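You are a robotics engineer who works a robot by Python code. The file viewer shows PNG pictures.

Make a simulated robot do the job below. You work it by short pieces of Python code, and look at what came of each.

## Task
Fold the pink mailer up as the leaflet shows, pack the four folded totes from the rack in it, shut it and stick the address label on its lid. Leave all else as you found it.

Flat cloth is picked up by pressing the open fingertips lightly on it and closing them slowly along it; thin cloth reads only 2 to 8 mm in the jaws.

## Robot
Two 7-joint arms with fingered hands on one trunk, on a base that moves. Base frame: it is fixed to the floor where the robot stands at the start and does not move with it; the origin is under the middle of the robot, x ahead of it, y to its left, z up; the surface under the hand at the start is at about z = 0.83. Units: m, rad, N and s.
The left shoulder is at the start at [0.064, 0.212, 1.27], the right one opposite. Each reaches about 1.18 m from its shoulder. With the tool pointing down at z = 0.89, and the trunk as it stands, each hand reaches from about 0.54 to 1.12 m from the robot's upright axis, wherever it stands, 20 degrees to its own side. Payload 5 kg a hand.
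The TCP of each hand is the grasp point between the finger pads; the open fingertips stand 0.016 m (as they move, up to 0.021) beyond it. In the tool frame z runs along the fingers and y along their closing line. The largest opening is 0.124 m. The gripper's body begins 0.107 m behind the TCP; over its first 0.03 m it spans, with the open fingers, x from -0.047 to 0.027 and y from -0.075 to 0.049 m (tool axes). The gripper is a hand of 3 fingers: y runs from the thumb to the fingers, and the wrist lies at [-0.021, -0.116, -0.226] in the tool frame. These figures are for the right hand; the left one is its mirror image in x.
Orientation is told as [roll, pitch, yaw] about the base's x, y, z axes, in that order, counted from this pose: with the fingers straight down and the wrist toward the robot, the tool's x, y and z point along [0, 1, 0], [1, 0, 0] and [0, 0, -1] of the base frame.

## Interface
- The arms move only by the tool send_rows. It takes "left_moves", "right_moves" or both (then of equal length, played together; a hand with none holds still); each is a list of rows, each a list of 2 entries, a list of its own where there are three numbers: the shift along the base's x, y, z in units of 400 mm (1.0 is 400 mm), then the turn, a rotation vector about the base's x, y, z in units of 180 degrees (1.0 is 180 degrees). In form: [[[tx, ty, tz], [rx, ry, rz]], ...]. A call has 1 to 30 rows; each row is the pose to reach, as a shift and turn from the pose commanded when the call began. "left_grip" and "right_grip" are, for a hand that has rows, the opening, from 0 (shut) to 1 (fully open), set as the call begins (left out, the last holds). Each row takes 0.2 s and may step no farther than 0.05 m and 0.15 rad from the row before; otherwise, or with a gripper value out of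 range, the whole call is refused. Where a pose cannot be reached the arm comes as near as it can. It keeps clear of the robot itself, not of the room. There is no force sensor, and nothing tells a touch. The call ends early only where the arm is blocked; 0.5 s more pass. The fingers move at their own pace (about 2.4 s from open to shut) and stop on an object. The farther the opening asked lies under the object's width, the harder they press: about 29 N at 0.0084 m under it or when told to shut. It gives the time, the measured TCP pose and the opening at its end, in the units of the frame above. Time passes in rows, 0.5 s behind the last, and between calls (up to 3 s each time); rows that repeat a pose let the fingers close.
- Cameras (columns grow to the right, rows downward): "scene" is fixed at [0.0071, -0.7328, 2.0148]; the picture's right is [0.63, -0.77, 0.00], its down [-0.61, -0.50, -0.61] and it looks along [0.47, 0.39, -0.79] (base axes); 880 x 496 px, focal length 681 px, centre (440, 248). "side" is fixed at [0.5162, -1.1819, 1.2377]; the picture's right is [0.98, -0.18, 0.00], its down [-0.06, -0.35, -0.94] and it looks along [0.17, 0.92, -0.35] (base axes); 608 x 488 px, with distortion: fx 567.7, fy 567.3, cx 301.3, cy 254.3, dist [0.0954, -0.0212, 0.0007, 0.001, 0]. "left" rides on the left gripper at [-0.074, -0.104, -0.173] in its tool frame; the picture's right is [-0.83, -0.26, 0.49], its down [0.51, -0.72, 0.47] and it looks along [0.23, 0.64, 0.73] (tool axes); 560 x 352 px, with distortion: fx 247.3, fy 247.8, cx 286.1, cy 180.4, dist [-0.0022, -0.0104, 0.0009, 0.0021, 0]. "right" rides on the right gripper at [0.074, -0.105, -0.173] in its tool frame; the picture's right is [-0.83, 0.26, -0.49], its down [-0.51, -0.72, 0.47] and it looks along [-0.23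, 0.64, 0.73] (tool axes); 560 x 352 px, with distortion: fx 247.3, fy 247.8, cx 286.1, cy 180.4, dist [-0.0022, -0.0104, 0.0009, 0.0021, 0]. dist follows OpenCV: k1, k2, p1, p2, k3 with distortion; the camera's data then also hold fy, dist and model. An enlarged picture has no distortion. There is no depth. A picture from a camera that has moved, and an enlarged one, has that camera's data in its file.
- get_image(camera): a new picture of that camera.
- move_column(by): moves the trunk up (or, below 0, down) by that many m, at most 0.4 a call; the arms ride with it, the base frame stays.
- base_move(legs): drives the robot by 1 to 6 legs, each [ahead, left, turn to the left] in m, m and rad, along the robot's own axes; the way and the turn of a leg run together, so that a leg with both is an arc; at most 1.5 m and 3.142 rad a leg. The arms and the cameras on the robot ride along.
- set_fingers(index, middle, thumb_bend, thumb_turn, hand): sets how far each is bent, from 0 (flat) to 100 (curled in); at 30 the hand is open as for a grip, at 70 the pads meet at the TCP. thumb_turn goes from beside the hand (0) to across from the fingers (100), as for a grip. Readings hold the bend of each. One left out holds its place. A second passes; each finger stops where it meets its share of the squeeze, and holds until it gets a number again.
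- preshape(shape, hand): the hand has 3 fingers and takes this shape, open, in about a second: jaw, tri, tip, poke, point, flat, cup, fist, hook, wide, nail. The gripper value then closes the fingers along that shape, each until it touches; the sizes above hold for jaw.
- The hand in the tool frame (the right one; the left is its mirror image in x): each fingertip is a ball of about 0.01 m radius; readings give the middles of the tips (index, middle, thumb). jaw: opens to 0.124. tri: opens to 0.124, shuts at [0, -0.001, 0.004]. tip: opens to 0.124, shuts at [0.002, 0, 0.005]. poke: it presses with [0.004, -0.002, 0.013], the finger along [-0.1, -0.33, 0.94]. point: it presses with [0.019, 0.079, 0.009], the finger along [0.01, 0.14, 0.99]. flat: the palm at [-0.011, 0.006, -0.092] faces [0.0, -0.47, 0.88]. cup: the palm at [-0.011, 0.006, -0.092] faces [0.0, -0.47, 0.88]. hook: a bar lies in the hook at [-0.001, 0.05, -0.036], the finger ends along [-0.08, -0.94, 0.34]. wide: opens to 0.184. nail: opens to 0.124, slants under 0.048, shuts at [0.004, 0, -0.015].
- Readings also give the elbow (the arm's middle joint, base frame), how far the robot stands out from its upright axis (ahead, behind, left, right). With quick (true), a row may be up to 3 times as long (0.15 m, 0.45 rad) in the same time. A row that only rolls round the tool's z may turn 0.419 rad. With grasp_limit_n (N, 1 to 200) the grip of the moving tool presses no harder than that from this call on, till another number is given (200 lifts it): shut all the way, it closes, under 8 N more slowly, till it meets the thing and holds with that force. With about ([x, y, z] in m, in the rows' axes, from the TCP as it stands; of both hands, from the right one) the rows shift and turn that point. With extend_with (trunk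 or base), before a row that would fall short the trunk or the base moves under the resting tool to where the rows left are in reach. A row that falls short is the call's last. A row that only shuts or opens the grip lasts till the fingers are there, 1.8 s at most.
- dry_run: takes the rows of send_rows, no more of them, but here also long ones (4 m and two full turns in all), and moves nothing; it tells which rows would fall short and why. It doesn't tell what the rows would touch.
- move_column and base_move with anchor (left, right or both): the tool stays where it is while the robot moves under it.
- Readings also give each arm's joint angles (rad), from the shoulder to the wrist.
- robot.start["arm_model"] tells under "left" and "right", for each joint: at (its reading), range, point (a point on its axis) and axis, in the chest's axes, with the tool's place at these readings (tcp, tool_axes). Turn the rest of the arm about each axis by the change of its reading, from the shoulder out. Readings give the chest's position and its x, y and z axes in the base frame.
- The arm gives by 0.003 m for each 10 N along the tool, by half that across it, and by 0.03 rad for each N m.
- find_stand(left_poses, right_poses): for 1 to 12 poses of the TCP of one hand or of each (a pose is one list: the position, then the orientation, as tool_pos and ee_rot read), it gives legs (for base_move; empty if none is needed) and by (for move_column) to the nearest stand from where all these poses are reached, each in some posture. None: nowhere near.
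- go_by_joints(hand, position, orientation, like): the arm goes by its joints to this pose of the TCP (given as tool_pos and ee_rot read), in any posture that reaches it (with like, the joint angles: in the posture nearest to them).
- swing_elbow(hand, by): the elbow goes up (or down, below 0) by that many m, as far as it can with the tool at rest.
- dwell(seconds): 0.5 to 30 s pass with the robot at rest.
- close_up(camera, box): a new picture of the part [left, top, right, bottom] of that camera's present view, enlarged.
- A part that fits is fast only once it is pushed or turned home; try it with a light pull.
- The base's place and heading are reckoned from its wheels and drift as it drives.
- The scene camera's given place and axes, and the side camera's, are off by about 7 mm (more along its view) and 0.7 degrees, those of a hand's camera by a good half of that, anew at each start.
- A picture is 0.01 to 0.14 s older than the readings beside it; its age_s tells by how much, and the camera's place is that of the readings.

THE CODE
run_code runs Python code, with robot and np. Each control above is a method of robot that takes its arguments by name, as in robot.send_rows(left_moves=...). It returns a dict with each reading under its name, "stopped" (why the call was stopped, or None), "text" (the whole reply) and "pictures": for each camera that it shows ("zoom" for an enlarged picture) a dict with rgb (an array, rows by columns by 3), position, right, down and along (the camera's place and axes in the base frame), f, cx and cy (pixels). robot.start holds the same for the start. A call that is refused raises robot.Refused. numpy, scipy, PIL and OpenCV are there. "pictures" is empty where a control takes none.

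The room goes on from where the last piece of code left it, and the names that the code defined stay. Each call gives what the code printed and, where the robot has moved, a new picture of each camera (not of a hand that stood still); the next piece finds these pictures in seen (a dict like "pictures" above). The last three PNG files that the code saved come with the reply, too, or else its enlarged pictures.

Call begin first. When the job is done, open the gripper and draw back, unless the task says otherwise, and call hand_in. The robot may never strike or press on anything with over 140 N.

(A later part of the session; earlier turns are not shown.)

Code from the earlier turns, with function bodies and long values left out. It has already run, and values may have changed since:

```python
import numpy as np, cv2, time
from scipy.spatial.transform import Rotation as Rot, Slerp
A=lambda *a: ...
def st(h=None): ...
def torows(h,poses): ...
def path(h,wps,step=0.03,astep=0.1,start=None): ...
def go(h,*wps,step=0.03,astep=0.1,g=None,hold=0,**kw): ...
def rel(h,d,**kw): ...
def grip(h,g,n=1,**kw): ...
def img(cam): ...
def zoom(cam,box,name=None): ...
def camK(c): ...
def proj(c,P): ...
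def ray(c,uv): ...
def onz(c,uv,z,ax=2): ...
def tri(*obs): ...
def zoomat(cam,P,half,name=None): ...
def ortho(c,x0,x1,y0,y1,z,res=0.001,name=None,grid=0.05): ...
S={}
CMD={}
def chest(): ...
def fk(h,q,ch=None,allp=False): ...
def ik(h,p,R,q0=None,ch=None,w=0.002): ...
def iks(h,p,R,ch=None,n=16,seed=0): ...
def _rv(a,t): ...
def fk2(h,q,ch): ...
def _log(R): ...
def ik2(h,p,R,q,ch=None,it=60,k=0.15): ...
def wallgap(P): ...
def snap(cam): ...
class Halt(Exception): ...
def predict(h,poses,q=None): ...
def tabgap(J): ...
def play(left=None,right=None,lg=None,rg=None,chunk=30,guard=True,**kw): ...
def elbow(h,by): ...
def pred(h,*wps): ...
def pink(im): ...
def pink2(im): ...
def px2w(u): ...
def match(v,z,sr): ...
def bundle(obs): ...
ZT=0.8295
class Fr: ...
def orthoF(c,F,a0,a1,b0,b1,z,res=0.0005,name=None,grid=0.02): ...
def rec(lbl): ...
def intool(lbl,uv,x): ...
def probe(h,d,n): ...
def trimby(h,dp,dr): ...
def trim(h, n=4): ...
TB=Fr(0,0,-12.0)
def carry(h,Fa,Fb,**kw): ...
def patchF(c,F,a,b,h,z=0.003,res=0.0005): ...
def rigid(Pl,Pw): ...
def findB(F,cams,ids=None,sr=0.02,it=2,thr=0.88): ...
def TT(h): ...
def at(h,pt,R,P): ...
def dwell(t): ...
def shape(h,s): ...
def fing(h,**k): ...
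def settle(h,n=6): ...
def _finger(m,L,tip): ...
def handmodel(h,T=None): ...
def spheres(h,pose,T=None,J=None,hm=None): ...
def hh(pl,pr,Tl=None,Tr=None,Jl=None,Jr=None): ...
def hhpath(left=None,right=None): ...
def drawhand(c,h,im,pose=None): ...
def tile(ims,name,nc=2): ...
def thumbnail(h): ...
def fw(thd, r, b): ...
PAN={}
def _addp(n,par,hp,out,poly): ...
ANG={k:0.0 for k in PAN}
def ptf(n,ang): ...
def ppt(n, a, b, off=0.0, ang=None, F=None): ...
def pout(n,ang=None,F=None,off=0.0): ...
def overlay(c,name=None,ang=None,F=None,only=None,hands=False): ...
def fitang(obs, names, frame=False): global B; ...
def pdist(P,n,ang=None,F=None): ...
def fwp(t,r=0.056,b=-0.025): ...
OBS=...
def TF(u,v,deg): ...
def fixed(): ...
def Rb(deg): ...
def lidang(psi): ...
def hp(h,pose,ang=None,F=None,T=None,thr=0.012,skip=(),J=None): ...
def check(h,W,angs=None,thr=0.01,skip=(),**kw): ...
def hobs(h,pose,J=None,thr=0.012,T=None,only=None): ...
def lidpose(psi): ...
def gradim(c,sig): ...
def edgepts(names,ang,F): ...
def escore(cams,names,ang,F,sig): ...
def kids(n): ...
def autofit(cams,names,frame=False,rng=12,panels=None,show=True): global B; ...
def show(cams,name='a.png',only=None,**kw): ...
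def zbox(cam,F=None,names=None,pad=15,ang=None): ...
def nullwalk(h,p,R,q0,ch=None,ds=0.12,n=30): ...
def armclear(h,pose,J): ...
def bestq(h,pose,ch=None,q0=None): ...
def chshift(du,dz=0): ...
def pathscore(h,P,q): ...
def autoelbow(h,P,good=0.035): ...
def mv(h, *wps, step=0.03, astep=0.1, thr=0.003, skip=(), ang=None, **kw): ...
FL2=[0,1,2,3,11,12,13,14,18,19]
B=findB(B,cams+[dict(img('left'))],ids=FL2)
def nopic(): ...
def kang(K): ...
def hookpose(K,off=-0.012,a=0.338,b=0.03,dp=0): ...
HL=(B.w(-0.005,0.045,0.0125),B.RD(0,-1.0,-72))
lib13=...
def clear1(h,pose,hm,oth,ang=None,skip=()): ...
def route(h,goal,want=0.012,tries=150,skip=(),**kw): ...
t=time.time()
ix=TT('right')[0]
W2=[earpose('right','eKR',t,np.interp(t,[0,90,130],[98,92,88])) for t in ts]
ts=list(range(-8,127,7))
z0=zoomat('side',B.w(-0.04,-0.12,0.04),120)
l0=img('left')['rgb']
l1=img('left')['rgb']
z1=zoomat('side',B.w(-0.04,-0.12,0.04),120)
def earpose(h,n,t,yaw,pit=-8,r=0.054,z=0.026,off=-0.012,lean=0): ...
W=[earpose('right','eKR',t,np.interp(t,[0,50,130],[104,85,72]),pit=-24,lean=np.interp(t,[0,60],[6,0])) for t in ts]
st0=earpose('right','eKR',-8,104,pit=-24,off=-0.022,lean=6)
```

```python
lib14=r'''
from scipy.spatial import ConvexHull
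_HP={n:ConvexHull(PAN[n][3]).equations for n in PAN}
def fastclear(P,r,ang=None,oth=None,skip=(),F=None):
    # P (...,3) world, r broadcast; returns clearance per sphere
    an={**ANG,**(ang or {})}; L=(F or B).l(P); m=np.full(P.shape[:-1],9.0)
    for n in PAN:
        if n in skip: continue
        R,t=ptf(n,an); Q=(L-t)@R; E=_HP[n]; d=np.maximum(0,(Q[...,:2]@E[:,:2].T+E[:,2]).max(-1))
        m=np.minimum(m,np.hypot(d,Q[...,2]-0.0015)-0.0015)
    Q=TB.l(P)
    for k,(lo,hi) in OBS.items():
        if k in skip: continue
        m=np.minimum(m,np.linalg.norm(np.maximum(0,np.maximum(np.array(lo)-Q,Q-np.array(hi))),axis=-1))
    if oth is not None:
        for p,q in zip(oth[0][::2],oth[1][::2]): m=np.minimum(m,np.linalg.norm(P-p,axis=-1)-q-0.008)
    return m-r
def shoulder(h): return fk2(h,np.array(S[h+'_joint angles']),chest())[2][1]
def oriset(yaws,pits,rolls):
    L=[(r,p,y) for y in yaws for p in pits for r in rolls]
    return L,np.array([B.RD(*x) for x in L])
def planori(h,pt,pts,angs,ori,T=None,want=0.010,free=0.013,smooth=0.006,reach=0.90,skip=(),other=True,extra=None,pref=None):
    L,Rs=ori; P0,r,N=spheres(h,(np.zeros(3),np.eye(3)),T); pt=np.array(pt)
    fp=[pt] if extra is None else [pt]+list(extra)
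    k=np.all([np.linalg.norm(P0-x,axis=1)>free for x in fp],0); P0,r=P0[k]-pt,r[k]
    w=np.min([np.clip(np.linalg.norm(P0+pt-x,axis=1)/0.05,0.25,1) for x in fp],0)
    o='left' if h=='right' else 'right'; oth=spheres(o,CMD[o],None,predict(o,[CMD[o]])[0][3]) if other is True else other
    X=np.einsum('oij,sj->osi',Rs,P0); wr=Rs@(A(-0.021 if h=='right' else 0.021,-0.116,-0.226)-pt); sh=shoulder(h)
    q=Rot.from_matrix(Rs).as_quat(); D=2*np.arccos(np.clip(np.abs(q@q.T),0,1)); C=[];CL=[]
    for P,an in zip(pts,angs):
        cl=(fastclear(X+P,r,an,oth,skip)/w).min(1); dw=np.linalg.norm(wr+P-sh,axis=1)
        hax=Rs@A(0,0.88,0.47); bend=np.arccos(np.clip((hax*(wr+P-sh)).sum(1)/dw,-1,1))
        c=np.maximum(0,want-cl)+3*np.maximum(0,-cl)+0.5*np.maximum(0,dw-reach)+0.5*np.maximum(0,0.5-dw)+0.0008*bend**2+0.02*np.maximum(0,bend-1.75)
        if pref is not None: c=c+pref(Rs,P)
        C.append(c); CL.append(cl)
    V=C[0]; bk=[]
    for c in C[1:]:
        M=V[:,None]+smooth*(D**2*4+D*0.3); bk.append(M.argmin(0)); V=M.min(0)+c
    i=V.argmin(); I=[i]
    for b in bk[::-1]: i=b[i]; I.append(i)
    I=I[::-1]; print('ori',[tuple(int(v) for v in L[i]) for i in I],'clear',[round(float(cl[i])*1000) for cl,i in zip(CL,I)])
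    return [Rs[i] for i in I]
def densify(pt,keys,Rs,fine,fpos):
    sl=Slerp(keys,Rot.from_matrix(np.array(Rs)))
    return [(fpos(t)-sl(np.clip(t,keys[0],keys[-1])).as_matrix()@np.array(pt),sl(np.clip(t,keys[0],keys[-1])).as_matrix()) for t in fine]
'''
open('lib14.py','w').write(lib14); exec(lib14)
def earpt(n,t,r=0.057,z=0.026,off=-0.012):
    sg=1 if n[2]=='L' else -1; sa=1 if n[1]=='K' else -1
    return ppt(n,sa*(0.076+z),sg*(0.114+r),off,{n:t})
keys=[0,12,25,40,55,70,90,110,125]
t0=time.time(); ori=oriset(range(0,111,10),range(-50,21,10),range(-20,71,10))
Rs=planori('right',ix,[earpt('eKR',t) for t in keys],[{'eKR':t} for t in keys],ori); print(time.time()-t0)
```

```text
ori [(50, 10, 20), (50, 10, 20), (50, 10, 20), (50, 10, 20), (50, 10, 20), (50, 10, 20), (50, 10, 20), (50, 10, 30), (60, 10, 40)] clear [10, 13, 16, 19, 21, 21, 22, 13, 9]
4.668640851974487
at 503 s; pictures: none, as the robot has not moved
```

```python
ts=list(range(-6,128,7))
W=densify(ix,keys,Rs,ts,lambda t:earpt('eKR',t))
s0=at('right',ix,Rs[0],earpt('eKR',-6,r=0.06,off=-0.018))
autoelbow('right',path('right',[s0],0.03)+W)
check('right',path('right',[s0],0.03)[-1:]+W,[{}]+[{'eKR':max(t,0)} for t in ts],thr=0.015)
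route('right',(s0[0]+B.R@A(0.0,-0.05,0.01),s0[1])); mv('right',s0,step=0.012); st('right')
go('right',*W[:8],step=0.006); z0=zoomat('side',B.w(0.04,-0.12,0.04),120); l0=img('left')['rgb']
go('right',*W[8:],step=0.008); l1=img('left')['rgb']
go('right',*W[::-1][:10],step=0.01); rel('right',B.R@A(0.0,-0.06,0.02))
z1=zoomat('side',B.w(0.04,-0.12,0.04),120)
tile([l0,l1,z0['rgb'],overlay(z1,ang={'eKR':85},only=['K','eKR','base'])],'a.png')
```

```text
near: eKR/index3 -1@2, eKR/index2 3@20, eKR/thumb3 8@0, eFR/thumb2 11@20, eFR/thumb3 11@20, eFR/index3 12@16, oR/middle1 13@20, oR/middle2 14@20, oR/index3 15@3 | n 21
hand-hand (42.3, 'middle2', 'index3', 20) lowest [(-1.4, 'middle3'), (15.8, 'middle1')] ikerr 0.0 margin L 0.69 R 0.55 wall 0.301
route right vias 0
right pos [ 0.5473 -0.7711  0.8544] rpy [50.1 10.3  3.6] gap 0.0 err mm [-0.9 -0.8 -0.7] deg [ 0.1  0.3 -0.2] bend [28.0, 100.0, 100.0, 87.0]
   q [0.859, 0.777, -0.553, 1.136, 1.813, -1.196, -0.131] elb [0.0483, -0.8404, 1.0669] tips [[0.6247, -0.7542, 0.8554], [0.5482, -0.8327, 0.8891], [0.5908, -0.7784, 0.8855]]
at 520 s; pictures: scene, right, side, a.png
```

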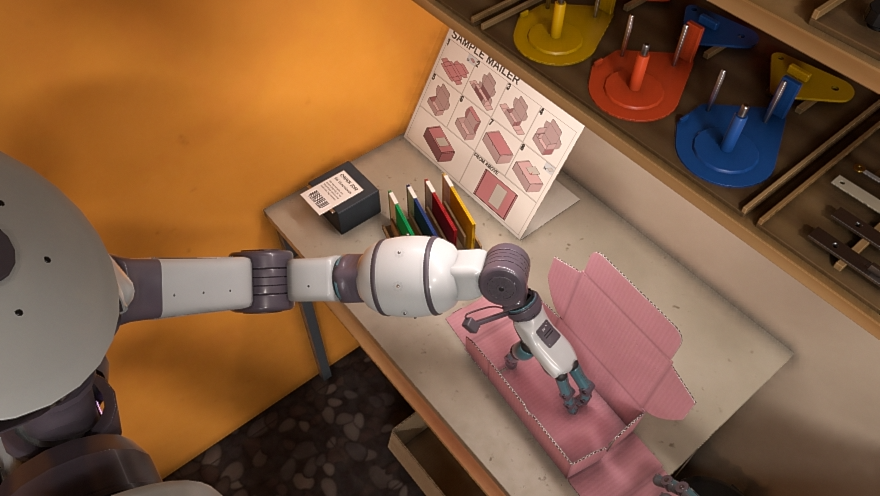

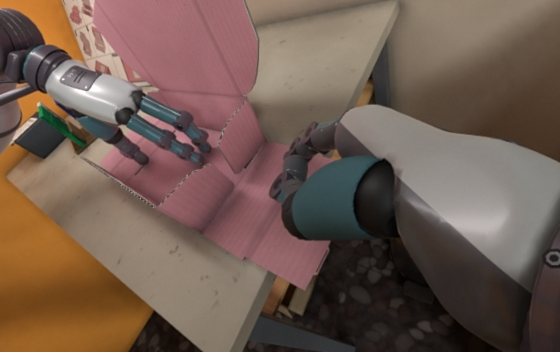

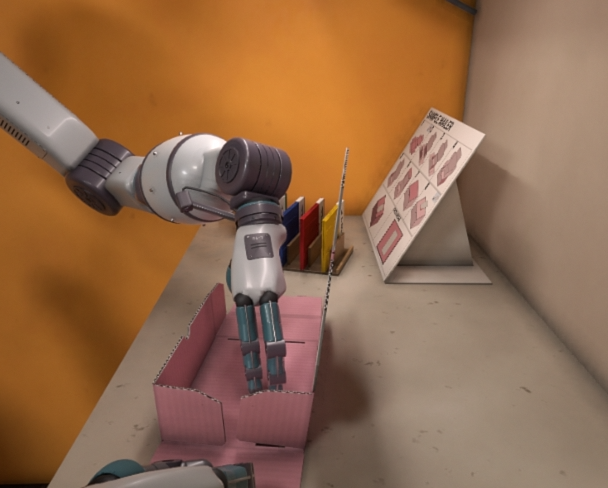

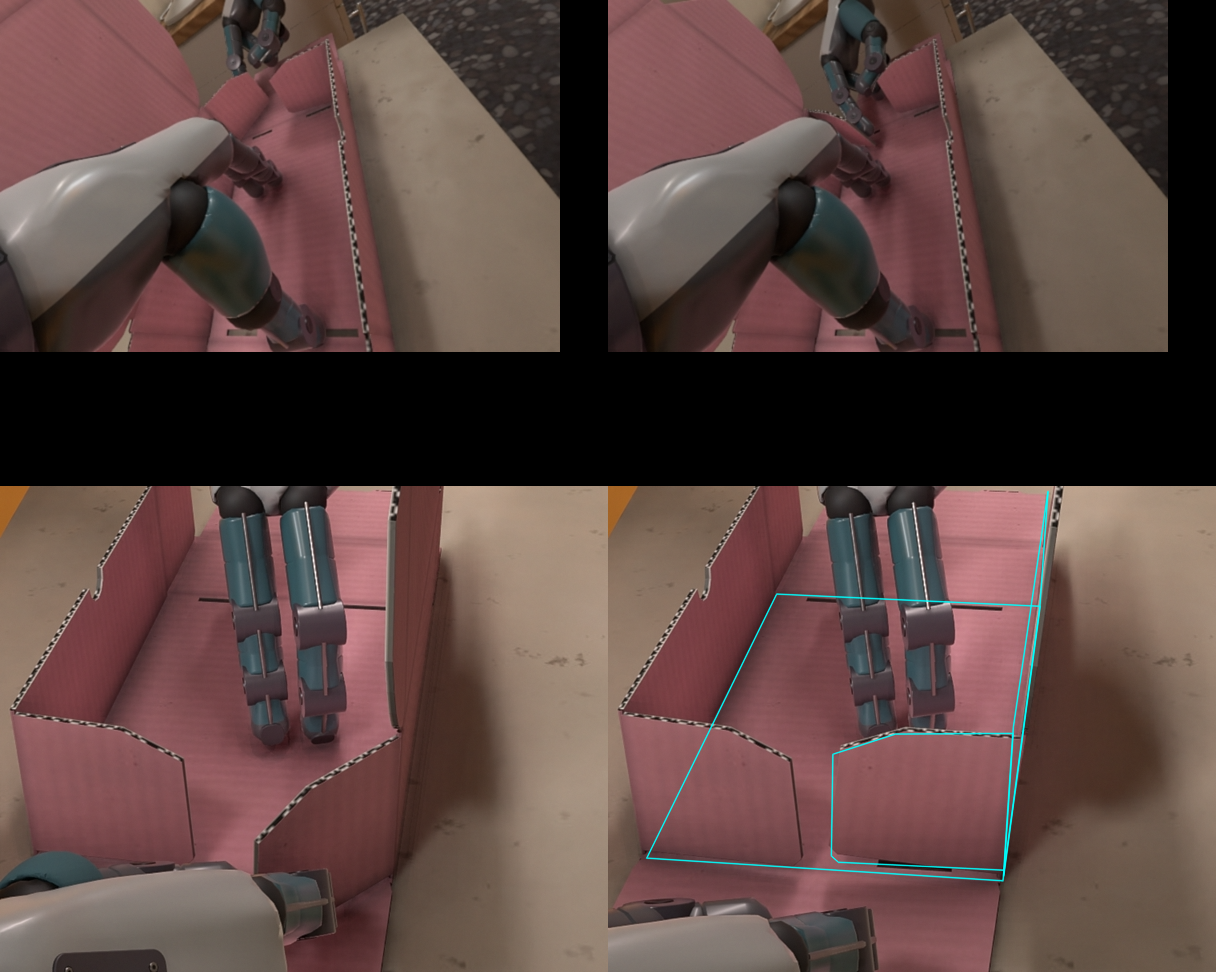

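```python
ANG.update(eKR=86,K=85)
route('right',(B.w(-0.17,-0.20,0.17),B.RD(0,0,20)))
z=zoomat('side',B.w(0.0,-0.114,0.05),115); zs2=zoomat('scene',B.w(0.0,-0.114,0.04),85)
B=findB(B,[zbox('scene'),zbox('side')],ids=FL2,sr=0.008)
autofit([z,zs2,zbox('side')],['F','K','lid','eFR','eKR'],rng=4); show([z,zs2],only=['F','K','eFR','eKR','wR','oR'])
```

```text
route right vias 0
Fr(0.5755,-0.5596,-16.56) u,v [ 0.6793 -0.4277] used [13, 2, 11] res [0.3, 0.2, 0.2]
{'F': 89.0, 'K': 83.0, 'lid': 0.6, 'eFR': 81.4, 'eKR': 85.6} Fr(0.5755,-0.5596,-16.56) uv [ 0.6793 -0.4277]
at 525 s; pictures: scene, right, side, a.png
```

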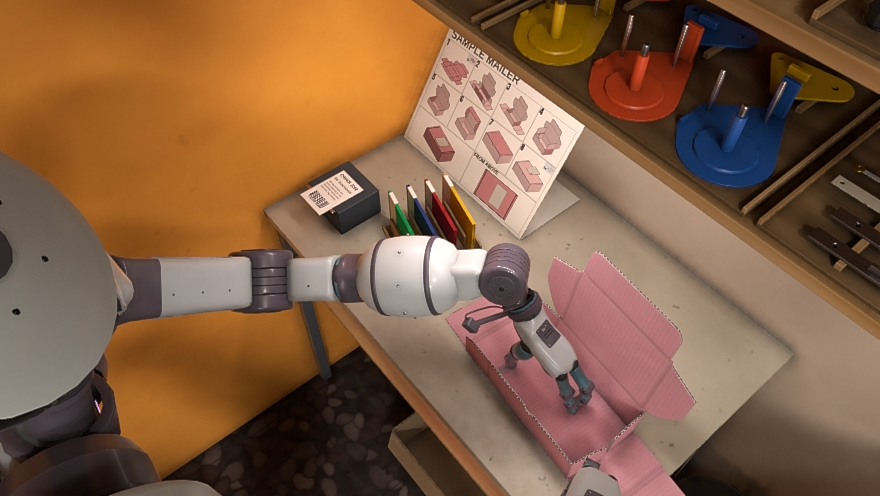

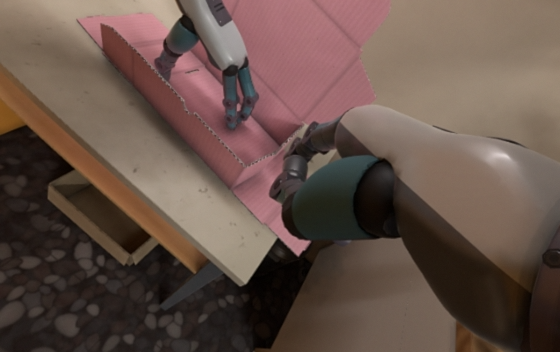

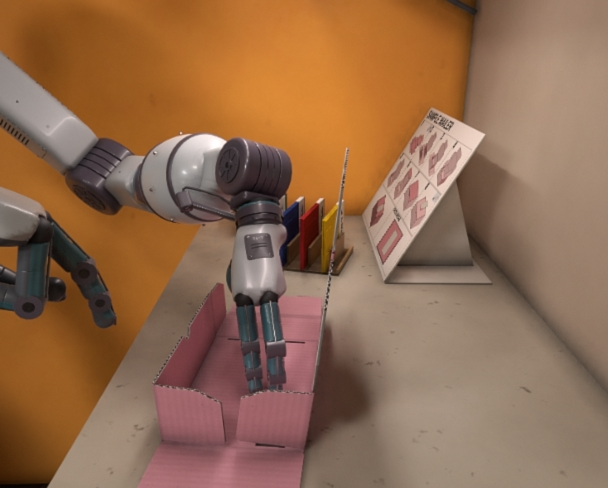

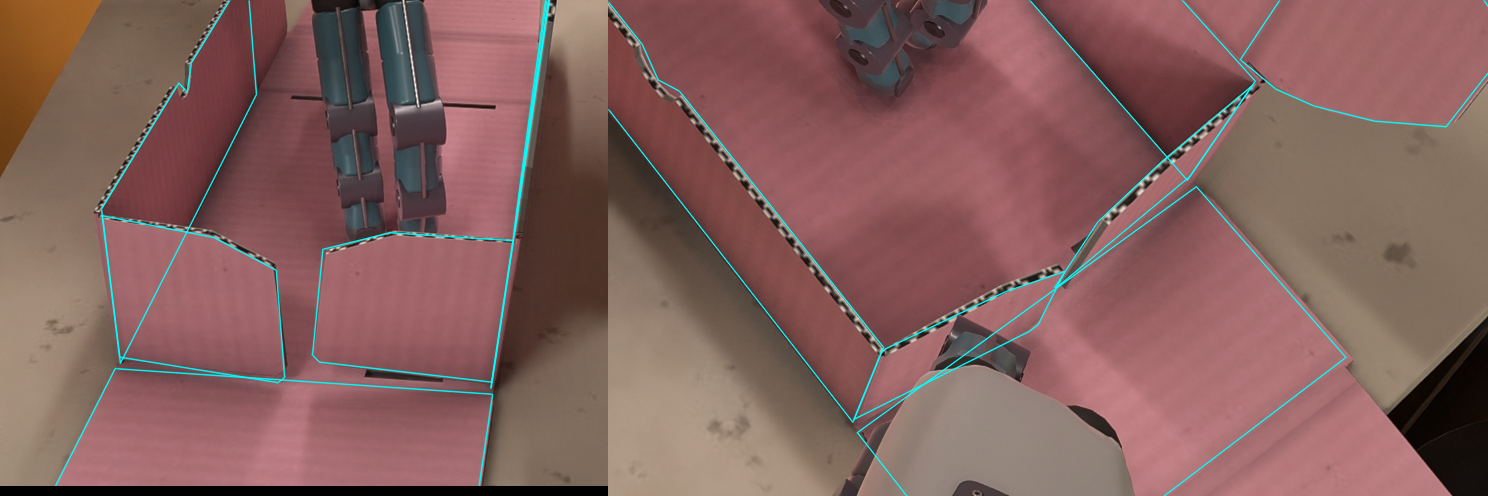

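```python
ANG.update(F=87.5,K=82,lid=1,tuck=0,eFR=82,eKR=86)
go('left',CMD['left'][0]+A(0,0,0.02),step=0.01)
route('left',(B.w(-0.06,0.22,0.15),B.RD(0,-5,-45)))
shape('left','point'); shape('right','jaw'); grip('right',0.8,n=3); settle('right'); settle('left')
HR=(B.w(-0.003,-0.028,0.0135),B.RD(0,-0.5,70))
route('right',(HR[0]+A(0,0,0.025),HR[1])); trim('right',2); go('right',HR,step=0.005); st('right'); st('left')
B=findB(B,[zbox('scene'),zbox('side')],ids=FL2,sr=0.008); nopic()
```

```text
route left vias 1
autoelbow left (np.float64(0.0), 0.48, 0.058, 0.15) -> (np.float64(0.0), 0.48, 0.062, 0.206) by -0.026
left elbow [0.329, -0.0672, 0.966] wall 0.338 None
right bend [38.0, 38.0, 38.0, 98.0] tips [[0.0082, 0.0596, 0.0047], [-0.0166, 0.0588, 0.0047], [0.0009, -0.0607, 0.0035]]
left bend [29.0, 100.0, 100.0, 87.0] tips [[-0.018, 0.072, 0.0038], [0.0141, -0.0081, -0.0684], [-0.0226, 0.037, -0.0323]]
route right vias 3
trim right [-1.2 -0.2 -0.1] [ 0.11  0.31 -0.44]
right pos [ 0.5639 -0.5845  0.8468] rpy [-0.3 -0.9 53.6] gap 0.099 err mm [-0.8  1.1  3.8] deg [ 0.1 -0.5  0.2] bend [38.0, 39.0, 38.0, 98.0]
   q [0.92, 0.7, -0.792, 1.611, 1.306, -1.117, -0.667] elb [0.0859, -0.8139, 1.0539] tips [[0.5927, -0.5316, 0.8429], [0.61, -0.5472, 0.8428], [0.5272, -0.6328, 0.8424]]
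left pos [ 0.5804 -0.3324  0.9797] rpy [  0.1  -5.  -61.7] gap 0.0 err mm [-0.3 -0.8  0.2] deg [ 0.  -0.  -0.1] bend [29.0, 100.0, 100.0, 87.0]
   q [0.682, 0.442, -0.349, 2.033, 0.806, -1.48, -0.155] elb [0.2802, 0.0672, 0.9527] tips [[0.5988, -0.4044, 0.9822], [0.5861, -0.3134, 1.0472], [0.5767, -0.3731, 1.0151]]
Fr(0.5754,-0.5596,-16.65) u,v [ 0.6792 -0.4278] used [0, 13, 2, 11] res [0.5, 0.4, 0.4, 0.2]
at 545 s; pictures: scene, right, left, side, n.png
```

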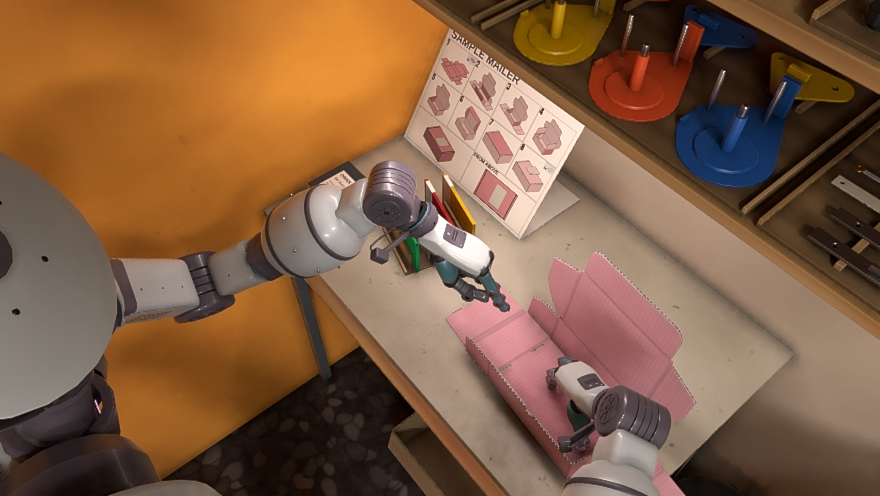

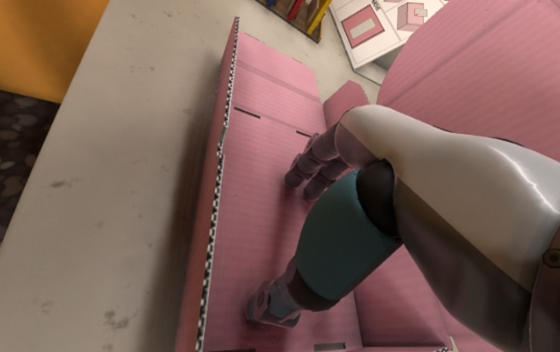

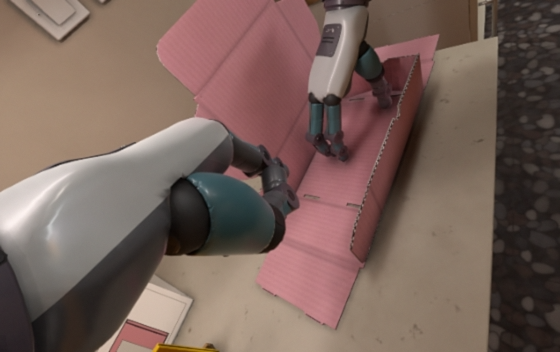

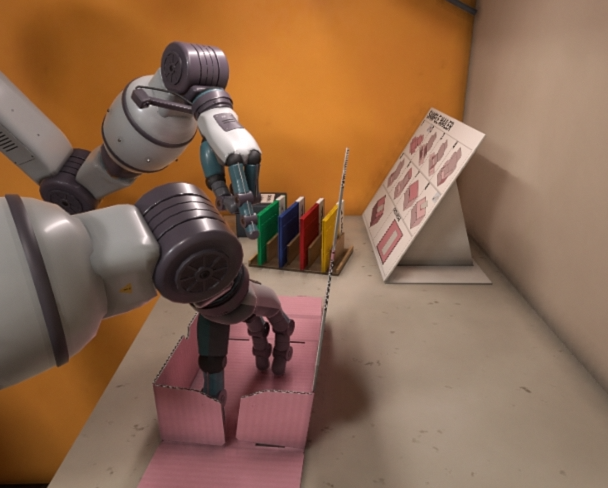

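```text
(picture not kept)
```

```python
settle('left'); ixl=TT('left')[0]
def highwrist(pt,sx,zmin): return lambda Rs,P:0.25*np.maximum(0,zmin+ZT-((Rs@(A(0.021*sx,-0.116,-0.226)-pt))[:,2]+P[2]))
oriL=oriset(range(-110,11,10),range(-40,31,10),range(-60,21,10))
RsF=planori('left',ixl,[earpt('eFL',t) for t in keys],[{'eFL':t} for t in keys],oriL,pref=highwrist(ixl,1,0.17))
WF=densify(ixl,keys,RsF,ts,lambda t:earpt('eFL',t))
RsK=planori('left',ixl,[earpt('eKL',t) for t in keys],[{'eKL':t,'eFL':84} for t in keys],oriL,pref=highwrist(ixl,1,0.19))
WK=densify(ixl,keys,RsK,ts,lambda t:earpt('eKL',t))
for W_,n,e in((WF,'eFL',{}),(WK,'eKL',{'eFL':84})):
    P=path('left',[W_[0]],0.03)
    print(pathscore('left',P+W_,np.array(S['left_joint angles'])))
    check('left',P[-1:]+W_,[e]+[{n:max(t,0),**e} for t in ts],thr=0.02)
```

```text
left bend [29.0, 100.0, 100.0, 87.0] tips [[-0.018, 0.072, 0.0038], [0.0141, -0.0081, -0.0684], [-0.0226, 0.037, -0.0323]]
ori [(-10, -20, -20), (-10, -20, -20), (-10, -20, -20), (-10, -10, -20), (-10, -10, -20), (-10, -10, -20), (-20, -10, -20), (-20, -10, -30), (-20, -10, -40)] clear [11, 15, 18, 12, 13, 13, 19, 15, 12]
ori [(-50, 30, -30), (-50, 30, -30), (-50, 30, -30), (-40, 30, -20), (-40, 30, -10), (-40, 30, -10), (-40, 30, -10), (-40, 30, -10), (-40, 30, -10)] clear [4, 7, 11, 11, 13, 18, 23, 10, 10]
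(np.float64(0.03557155795971056), (np.float64(0.0), 0.35, 0.034, 0.212))
 near: eFL/index3 0@2, eFL/index2 5@2, F/thumb2 10@20, eFL/thumb2 10@20, eFL/thumb3 11@20, F/thumb3 12@20, oL/index3 14@3, table/index3 16@0, base/index3 16@20, sL/index3 20@4 | n 21
hand-hand (42.1, 'index3', 'index2', 20) lowest [(16.2, 'index3'), (-1.2, 'index3')] ikerr 0.0 margin L 0.36 R 0.89 wall 0.244
(np.float64(-0.0035891854909573724), (np.float64(0.0), 0.26, -0.005, 0.223))
 near: rack/forearm -6@5, eKL/index3 0@2, leaflet/wrist 5@0, eKL/index2 6@20, eKL/thumb3 7@2, eFL/thumb2 9@19, eKL/thumb2 11@0, eFL/thumb3 12@19, eFL/middle1 14@20, oL/index3 14@3, table/index3 14@0, eFL/middle2 15@20, eFL/index3 16@16, eKL/index1 19@20, sL/index3 20@4 | n 21
hand-hand (31.9, 'index3', 'middle2', 20) lowest [(14.3, 'index3'), (-1.2, 'index3')] ikerr 0.0 margin L 0.26 R 0.89 wall 0.300
at 546 s; pictures: scene, side
```

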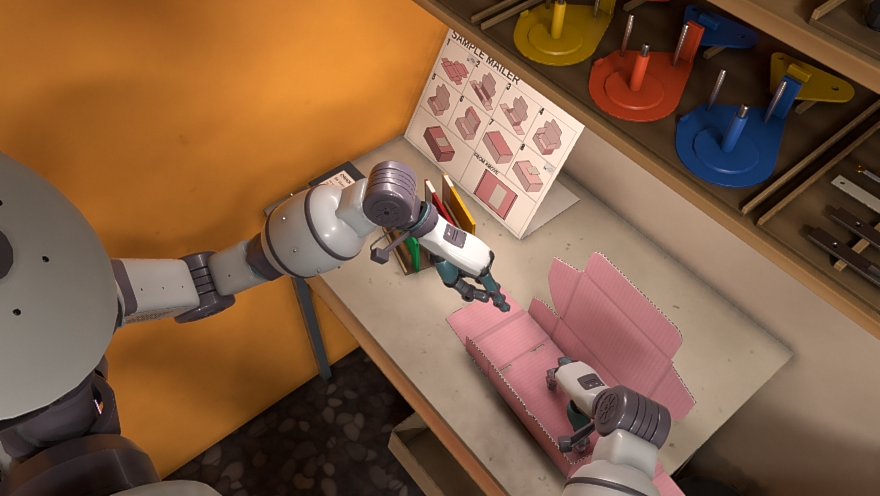

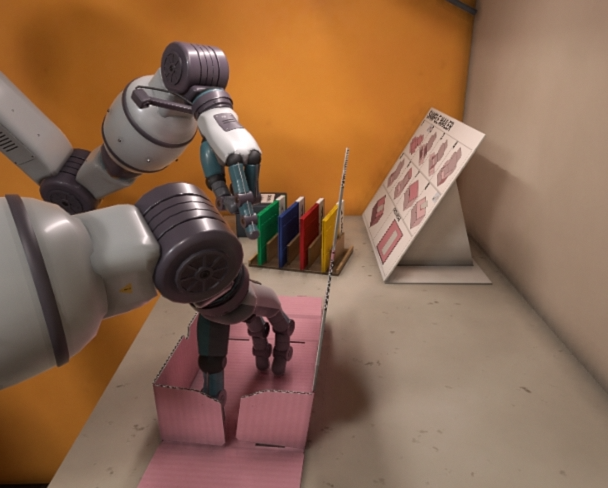

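```python
del OBS['leaflet']
OBS['leaf1']=((0.885,-0.10,0),(1.1,0.33,0.09)); OBS['leaf2']=((0.935,-0.10,0),(1.1,0.33,0.18)); OBS['leaf3']=((0.98,-0.10,0),(1.1,0.33,0.275))
s0=at('left',ixl,RsF[0],earpt('eFL',-6,r=0.058,off=-0.025))
route('left',s0); trim('left',2); autoelbow('left',WF)
go('left',*WF,step=0.007); r1=img('right')['rgb']
go('left',*WF[::-1][:10],step=0.01); rel('left',B.R@A(-0.01,0.03,0.02)); ANG['eFL']=84
tile([r1,img('right')['rgb']],'a.png')
RsK=planori('left',ixl,[earpt('eKL',t) for t in keys],[{'eKL':t} for t in keys],oriL,pref=highwrist(ixl,1,0.21))
WK=densify(ixl,keys,RsK,ts,lambda t:earpt('eKL',t))
print([np.round(bestq('left',WK[i])[1:4],3) for i in(0,8,19)]); st('left')
```

```text
route left vias 3
autoelbow left (np.float64(0.0), 0.08, 0.141, 0.211) -> (np.float64(0.0), 0.08, 0.141, 0.219) by -0.003
trim left [ 0.6 -1.6  0.3] [-0.14  0.04 -0.18]
ori [(-40, 10, -10), (-40, 10, -10), (-40, 10, -10), (-40, 10, -10), (-40, 10, -10), (-40, 10, -10), (-40, 20, -10), (-40, 30, -10), (-40, 30, 0)] clear [8, 8, 8, 12, 16, 21, 20, 10, 9]
[array([0.975, 0.01 , 0.149]), array([0.808, 0.025, 0.169]), array([0.269, 0.06 , 0.426])]
left pos [ 0.5391 -0.3177  0.8673] rpy [-10.  -10.  -36.6] gap 0.1189 err mm [-2.4  0.8  0.2] deg [ 0. -0.  0.] bend [28.0, 100.0, 100.0, 87.0]
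   q [0.33, 0.349, -0.248, 2.098, 0.503, -1.21, 0.106] elb [0.129, 0.0731, 0.8918] tips [[0.5882, -0.3777, 0.8835], [0.539, -0.2855, 0.9298], [0.5534, -0.3491, 0.9089]]
at 563 s; pictures: scene, right, left, side, a.png
```

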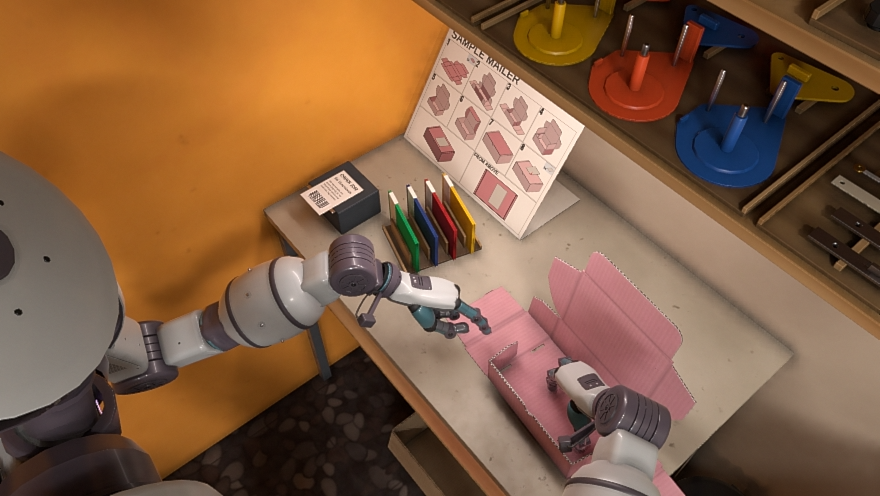

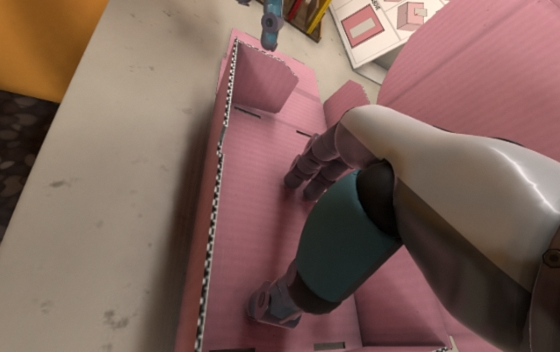

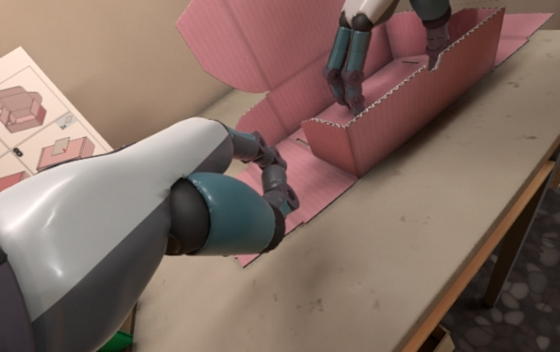

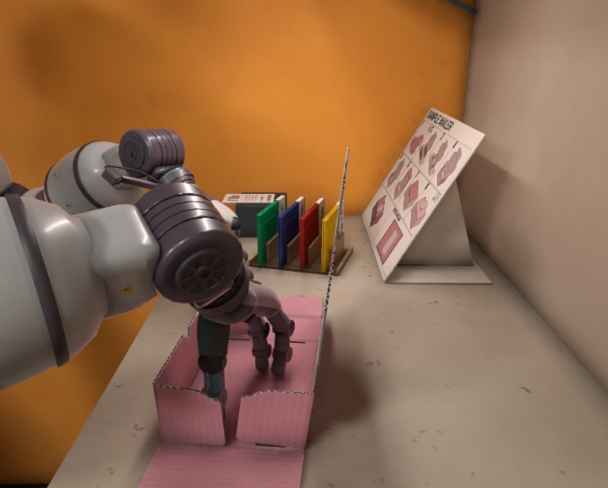

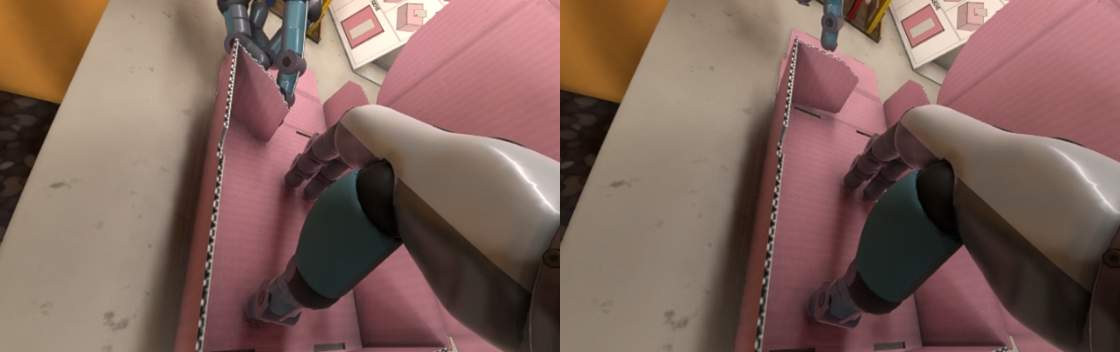

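```python
zr=zoom('scene',[365,165,505,285],'a.png'); zq=zoom('side',[215,180,365,285],'b.png')
```

```text
at 563 s; pictures: a.png, b.png
```

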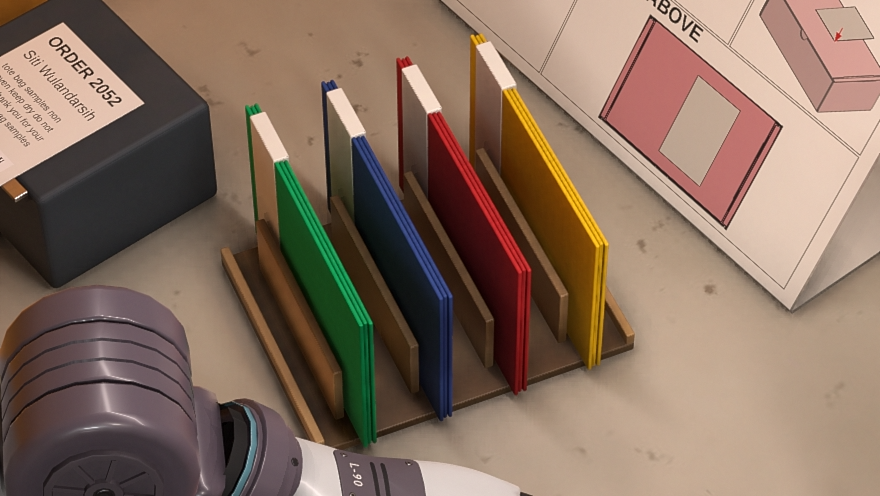

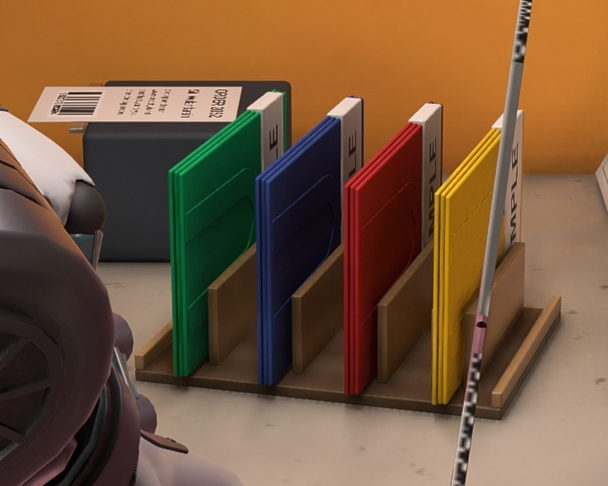

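```python
TO={}
for nm,a,b,c,d,e,f in [('green',(367,323),(176,171),(253,106),(279,91),(368,443),(180,376)),('blue',(446,296),(263,178),(329,82),(355,97),(445,418),(266,384)),('red',(524,270),(352,186),(404,59),(434,103),(521,392),(353,394)),('yellow',(600,244),(441,194),(478,35),(514,110),(594,367),(440,403))]:
    n,e1=tri((zr,a),(zq,b)); fa,e2=tri((zr,c),(zq,d)); bo,e3=tri((zr,e),(zq,f)); TO[nm]=(n,fa,bo)
    print(nm,'near top',TB.l(n),'far top',TB.l(fa),'near bottom',TB.l(bo),e1,e2,e3,'len',np.linalg.norm(fa-n).round(4),'dir',np.degrees(np.arctan2(fa[1]-n[1],fa[0]-n[0])).round(1))
print('divider top',TB.l(tri((zr,(567,294)),(zq,(467,314)))[0]), TB.l(tri((zr,(416,346)),(zq,(212,291)))[0]))
print('printer top',TB.l(tri((zr,(208,100)),(zq,(290,128)))[0]))
```

```text
green near top [ 0.6543 -0.035   0.1086] far top [0.6936 0.113  0.1083] near bottom [ 0.6532 -0.033   0.0076] [0.4, 0.4] [0.2, 0.2] [0.2, 0.2] len 0.153 dir 63.1
blue near top [ 0.6944 -0.0455  0.1086] far top [0.7333 0.1017 0.1085] near bottom [ 0.6939 -0.0451  0.0083] [0.2, 0.2] [0.7, 0.7] [0.4, 0.4] len 0.1522 dir 63.2
red near top [ 0.7346 -0.0561  0.1081] far top [0.7734 0.0906 0.1085] near bottom [ 0.7348 -0.0565  0.0083] [0.1, 0.1] [0.7, 0.7] [0.3, 0.3] len 0.1517 dir 63.2
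yellow near top [ 0.7742 -0.0665  0.1079] far top [0.8137 0.0801 0.1081] near bottom [ 0.7745 -0.0677  0.0087] [0.2, 0.2] [1.2, 1.2] [0.4, 0.4] len 0.1518 dir 62.9
divider top [ 0.7835 -0.0372  0.0383] [ 0.6776 -0.0346  0.0568]
printer top [0.6953 0.1575 0.0755]
at 563 s; pictures: none, as the robot has not moved
```

```python
OBS['rack']=((0.64,-0.072,0),(0.825,0.115,0.109))
s=open('lib6.py').read(); s=s.replace("0.05+0.03*np.sin","0.05+0.024*np.sin"); open('lib6.py','w').write(s); exec(s)
def rankori(h,pt,P,an,ori,minclear=0.006,top=25,T=None,free=0.013,skip=()):
    L,Rs=ori; P0,r,N=spheres(h,(np.zeros(3),np.eye(3)),T); k=np.linalg.norm(P0-pt,axis=1)>free; P0,r=P0[k]-pt,r[k]
    w=np.clip(np.linalg.norm(P0,axis=1)/0.05,0.25,1)
    o='left' if h=='right' else 'right'; oth=spheres(o,CMD[o],None,predict(o,[CMD[o]])[0][3])
    cl=(fastclear(np.einsum('oij,sj->osi',Rs,P0)+P,r,an,oth,skip)/w).min(1); I=np.where(cl>minclear)[0]
    wr=TB.l(Rs@(A(-0.021 if h=='right' else 0.021,-0.116,-0.226)-pt)+P); I=I[np.argsort(-(wr[I,2]-0.3*wr[I,1]*(1 if h=='left' else -1)-0.3*wr[I,0]))][:top]
    for i in I:
        b=bestq(h,at(h,pt,Rs[i],P))
        if b: print(L[i],round(cl[i]*1000),'wrist',wr[i].round(2),'margin %.2f arm %.3f wall %.2f'%b[1:4])
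rankori('left',ixl,earpt('eKL',0,r=0.059,z=0.035),{'eKL':0},oriL,0.005,14)
```

```text
(-10, 20, 10) 8 wrist [ 0.68 -0.19  0.31] margin 0.45 arm 0.092 wall 0.23
(-10, 30, 10) 7 wrist [ 0.73 -0.19  0.32] margin 0.38 arm 0.099 wall 0.24
(-10, 30, 0) 8 wrist [ 0.74 -0.18  0.32] margin 0.39 arm 0.099 wall 0.24
(-10, 20, 0) 9 wrist [ 0.69 -0.18  0.31] margin 0.48 arm 0.089 wall 0.23
(-10, 30, -10) 9 wrist [ 0.75 -0.17  0.32] margin 0.40 arm 0.100 wall 0.24
(-10, 20, -10) 10 wrist [ 0.71 -0.16  0.31] margin 0.51 arm 0.087 wall 0.22
(-10, 30, -20) 8 wrist [ 0.77 -0.17  0.32] margin 0.44 arm 0.109 wall 0.24
(-20, 20, 10) 9 wrist [ 0.67 -0.16  0.29] margin 0.55 arm 0.081 wall 0.22
(-20, 30, 10) 10 wrist [ 0.71 -0.15  0.3 ] margin 0.48 arm 0.085 wall 0.23
(-10, 30, -30) 7 wrist [ 0.79 -0.17  0.32] margin 0.43 arm 0.112 wall 0.25
(-10, 20, -20) 9 wrist [ 0.73 -0.15  0.31] margin 0.52 arm 0.087 wall 0.22
(-10, 10, -10) 5 wrist [ 0.66 -0.15  0.28] margin 0.32 arm 0.081 wall 0.45
(-10, 30, -40) 6 wrist [ 0.8  -0.17  0.32] margin 0.46 arm 0.122 wall 0.25
(-20, 30, 0) 10 wrist [ 0.73 -0.14  0.3 ] margin 0.48 arm 0.086 wall 0.22
at 563 s; pictures: none, as the robot has not moved
```

```python
oriL=oriset(range(-50,21,10),range(-10,41,10),range(-50,1,10))
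ep=lambda t:earpt('eKL',t,r=0.058,z=np.interp(t,[0,40],[0.032,0.027]))
RsK=planori('left',ixl,[ep(t) for t in keys],[{'eKL':t} for t in keys],oriL,pref=highwrist(ixl,1,0.27))
WK=densify(ixl,keys,RsK,ts,ep)
s0=at('left',ixl,RsK[0],earpt('eKL',-6,r=0.075,z=0.04,off=-0.022))
mv('left',(B.w(-0.03,0.22,0.11),B.RD(-10,0,-20)))
route('left',s0); autoelbow('left',WK,good=0.05)
check('left',WK,[{'eKL':max(t,0)} for t in ts],thr=0.02)
```

```text
ori [(-40, 40, -10), (-40, 40, -10), (-40, 40, -10), (-40, 40, 0), (-40, 40, 0), (-40, 40, 0), (-40, 40, 0), (-40, 40, 0), (-40, 40, 0)] clear [10, 10, 11, 11, 15, 19, 23, 16, 8]
route left vias 2
autoelbow left (np.float64(0.0), 0.24, 0.037, 0.303) -> (np.float64(0.0), 0.48, 0.058, 0.198) by 0.050
left elbow [0.4131, 0.0208, 1.0645] wall 0.233 None
 near: eKL/index3 -2@19, eKL/index2 3@19, eFL/middle1 10@19, eKL/thumb3 10@1, eFL/middle2 11@19, eKL/thumb2 15@0, eFL/thumb2 16@17, eFL/thumb3 18@17, oL/index3 18@4, eKL/index1 18@19, table/index3 20@0 | n 20
hand-hand (34.5, 'index3', 'middle2', 19) lowest [(19.5, 'index3'), (-1.6, 'index3')] ikerr 0.0 margin L 0.50 R 0.89 wall 0.191
at 568 s; pictures: scene, right, left, side
```

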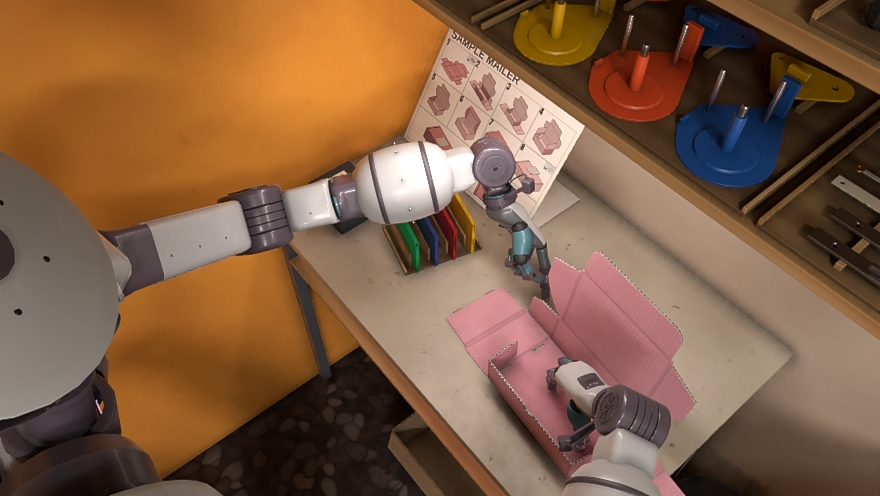

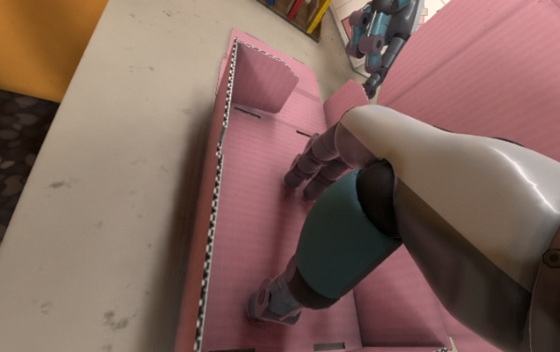

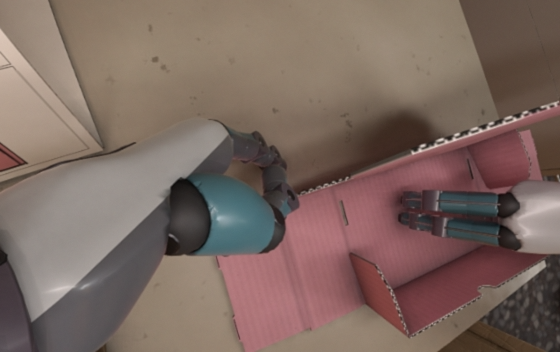

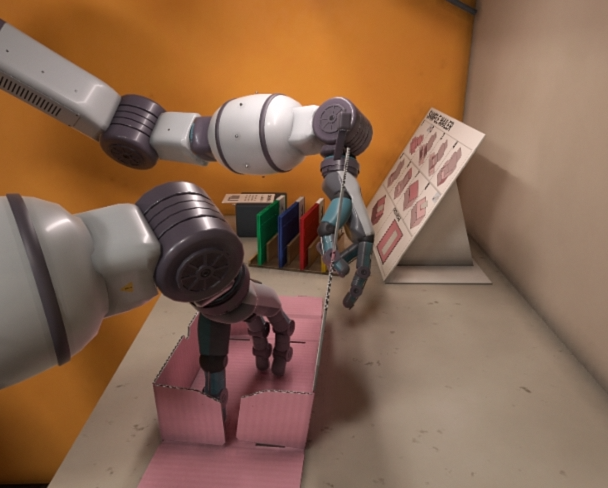

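```python
go('left',*WK,step=0.007); r1=img('right')['rgb']
go('left',*WK[::-1][:10],step=0.01); rel('left',B.R@A(-0.01,0.04,0.03)); ANG['eKL']=85
route('left',(B.w(-0.05,0.24,0.15),B.RD(0,0,-40)))
cams=[zoomat('scene',B.w(0.0,0.114,0.04),85),dict(img('left')),dict(img('right'))]
autofit(cams+[zbox('side')],['F','K','eFL','eKL'],rng=5,panels=['F','K','eFL','eKL','eFR','eKR']); show(cams[:2],only=['F','K','eFL','eKL','oL','iL'])
```

```text
route left vias 0
autoelbow left (np.float64(0.0), 0.52, 0.1, 0.096) -> (np.float64(0.0), 0.23, 0.079, 0.175) by -0.077
left elbow [0.3087, 0.0172, 0.9614] wall 0.26 None
{'F': 86.5, 'K': 83.0, 'eFL': 85.4, 'eKL': 87.4} Fr(0.5754,-0.5596,-16.65) uv [ 0.6792 -0.4278]
at 588 s; pictures: scene, left, side, a.png
```

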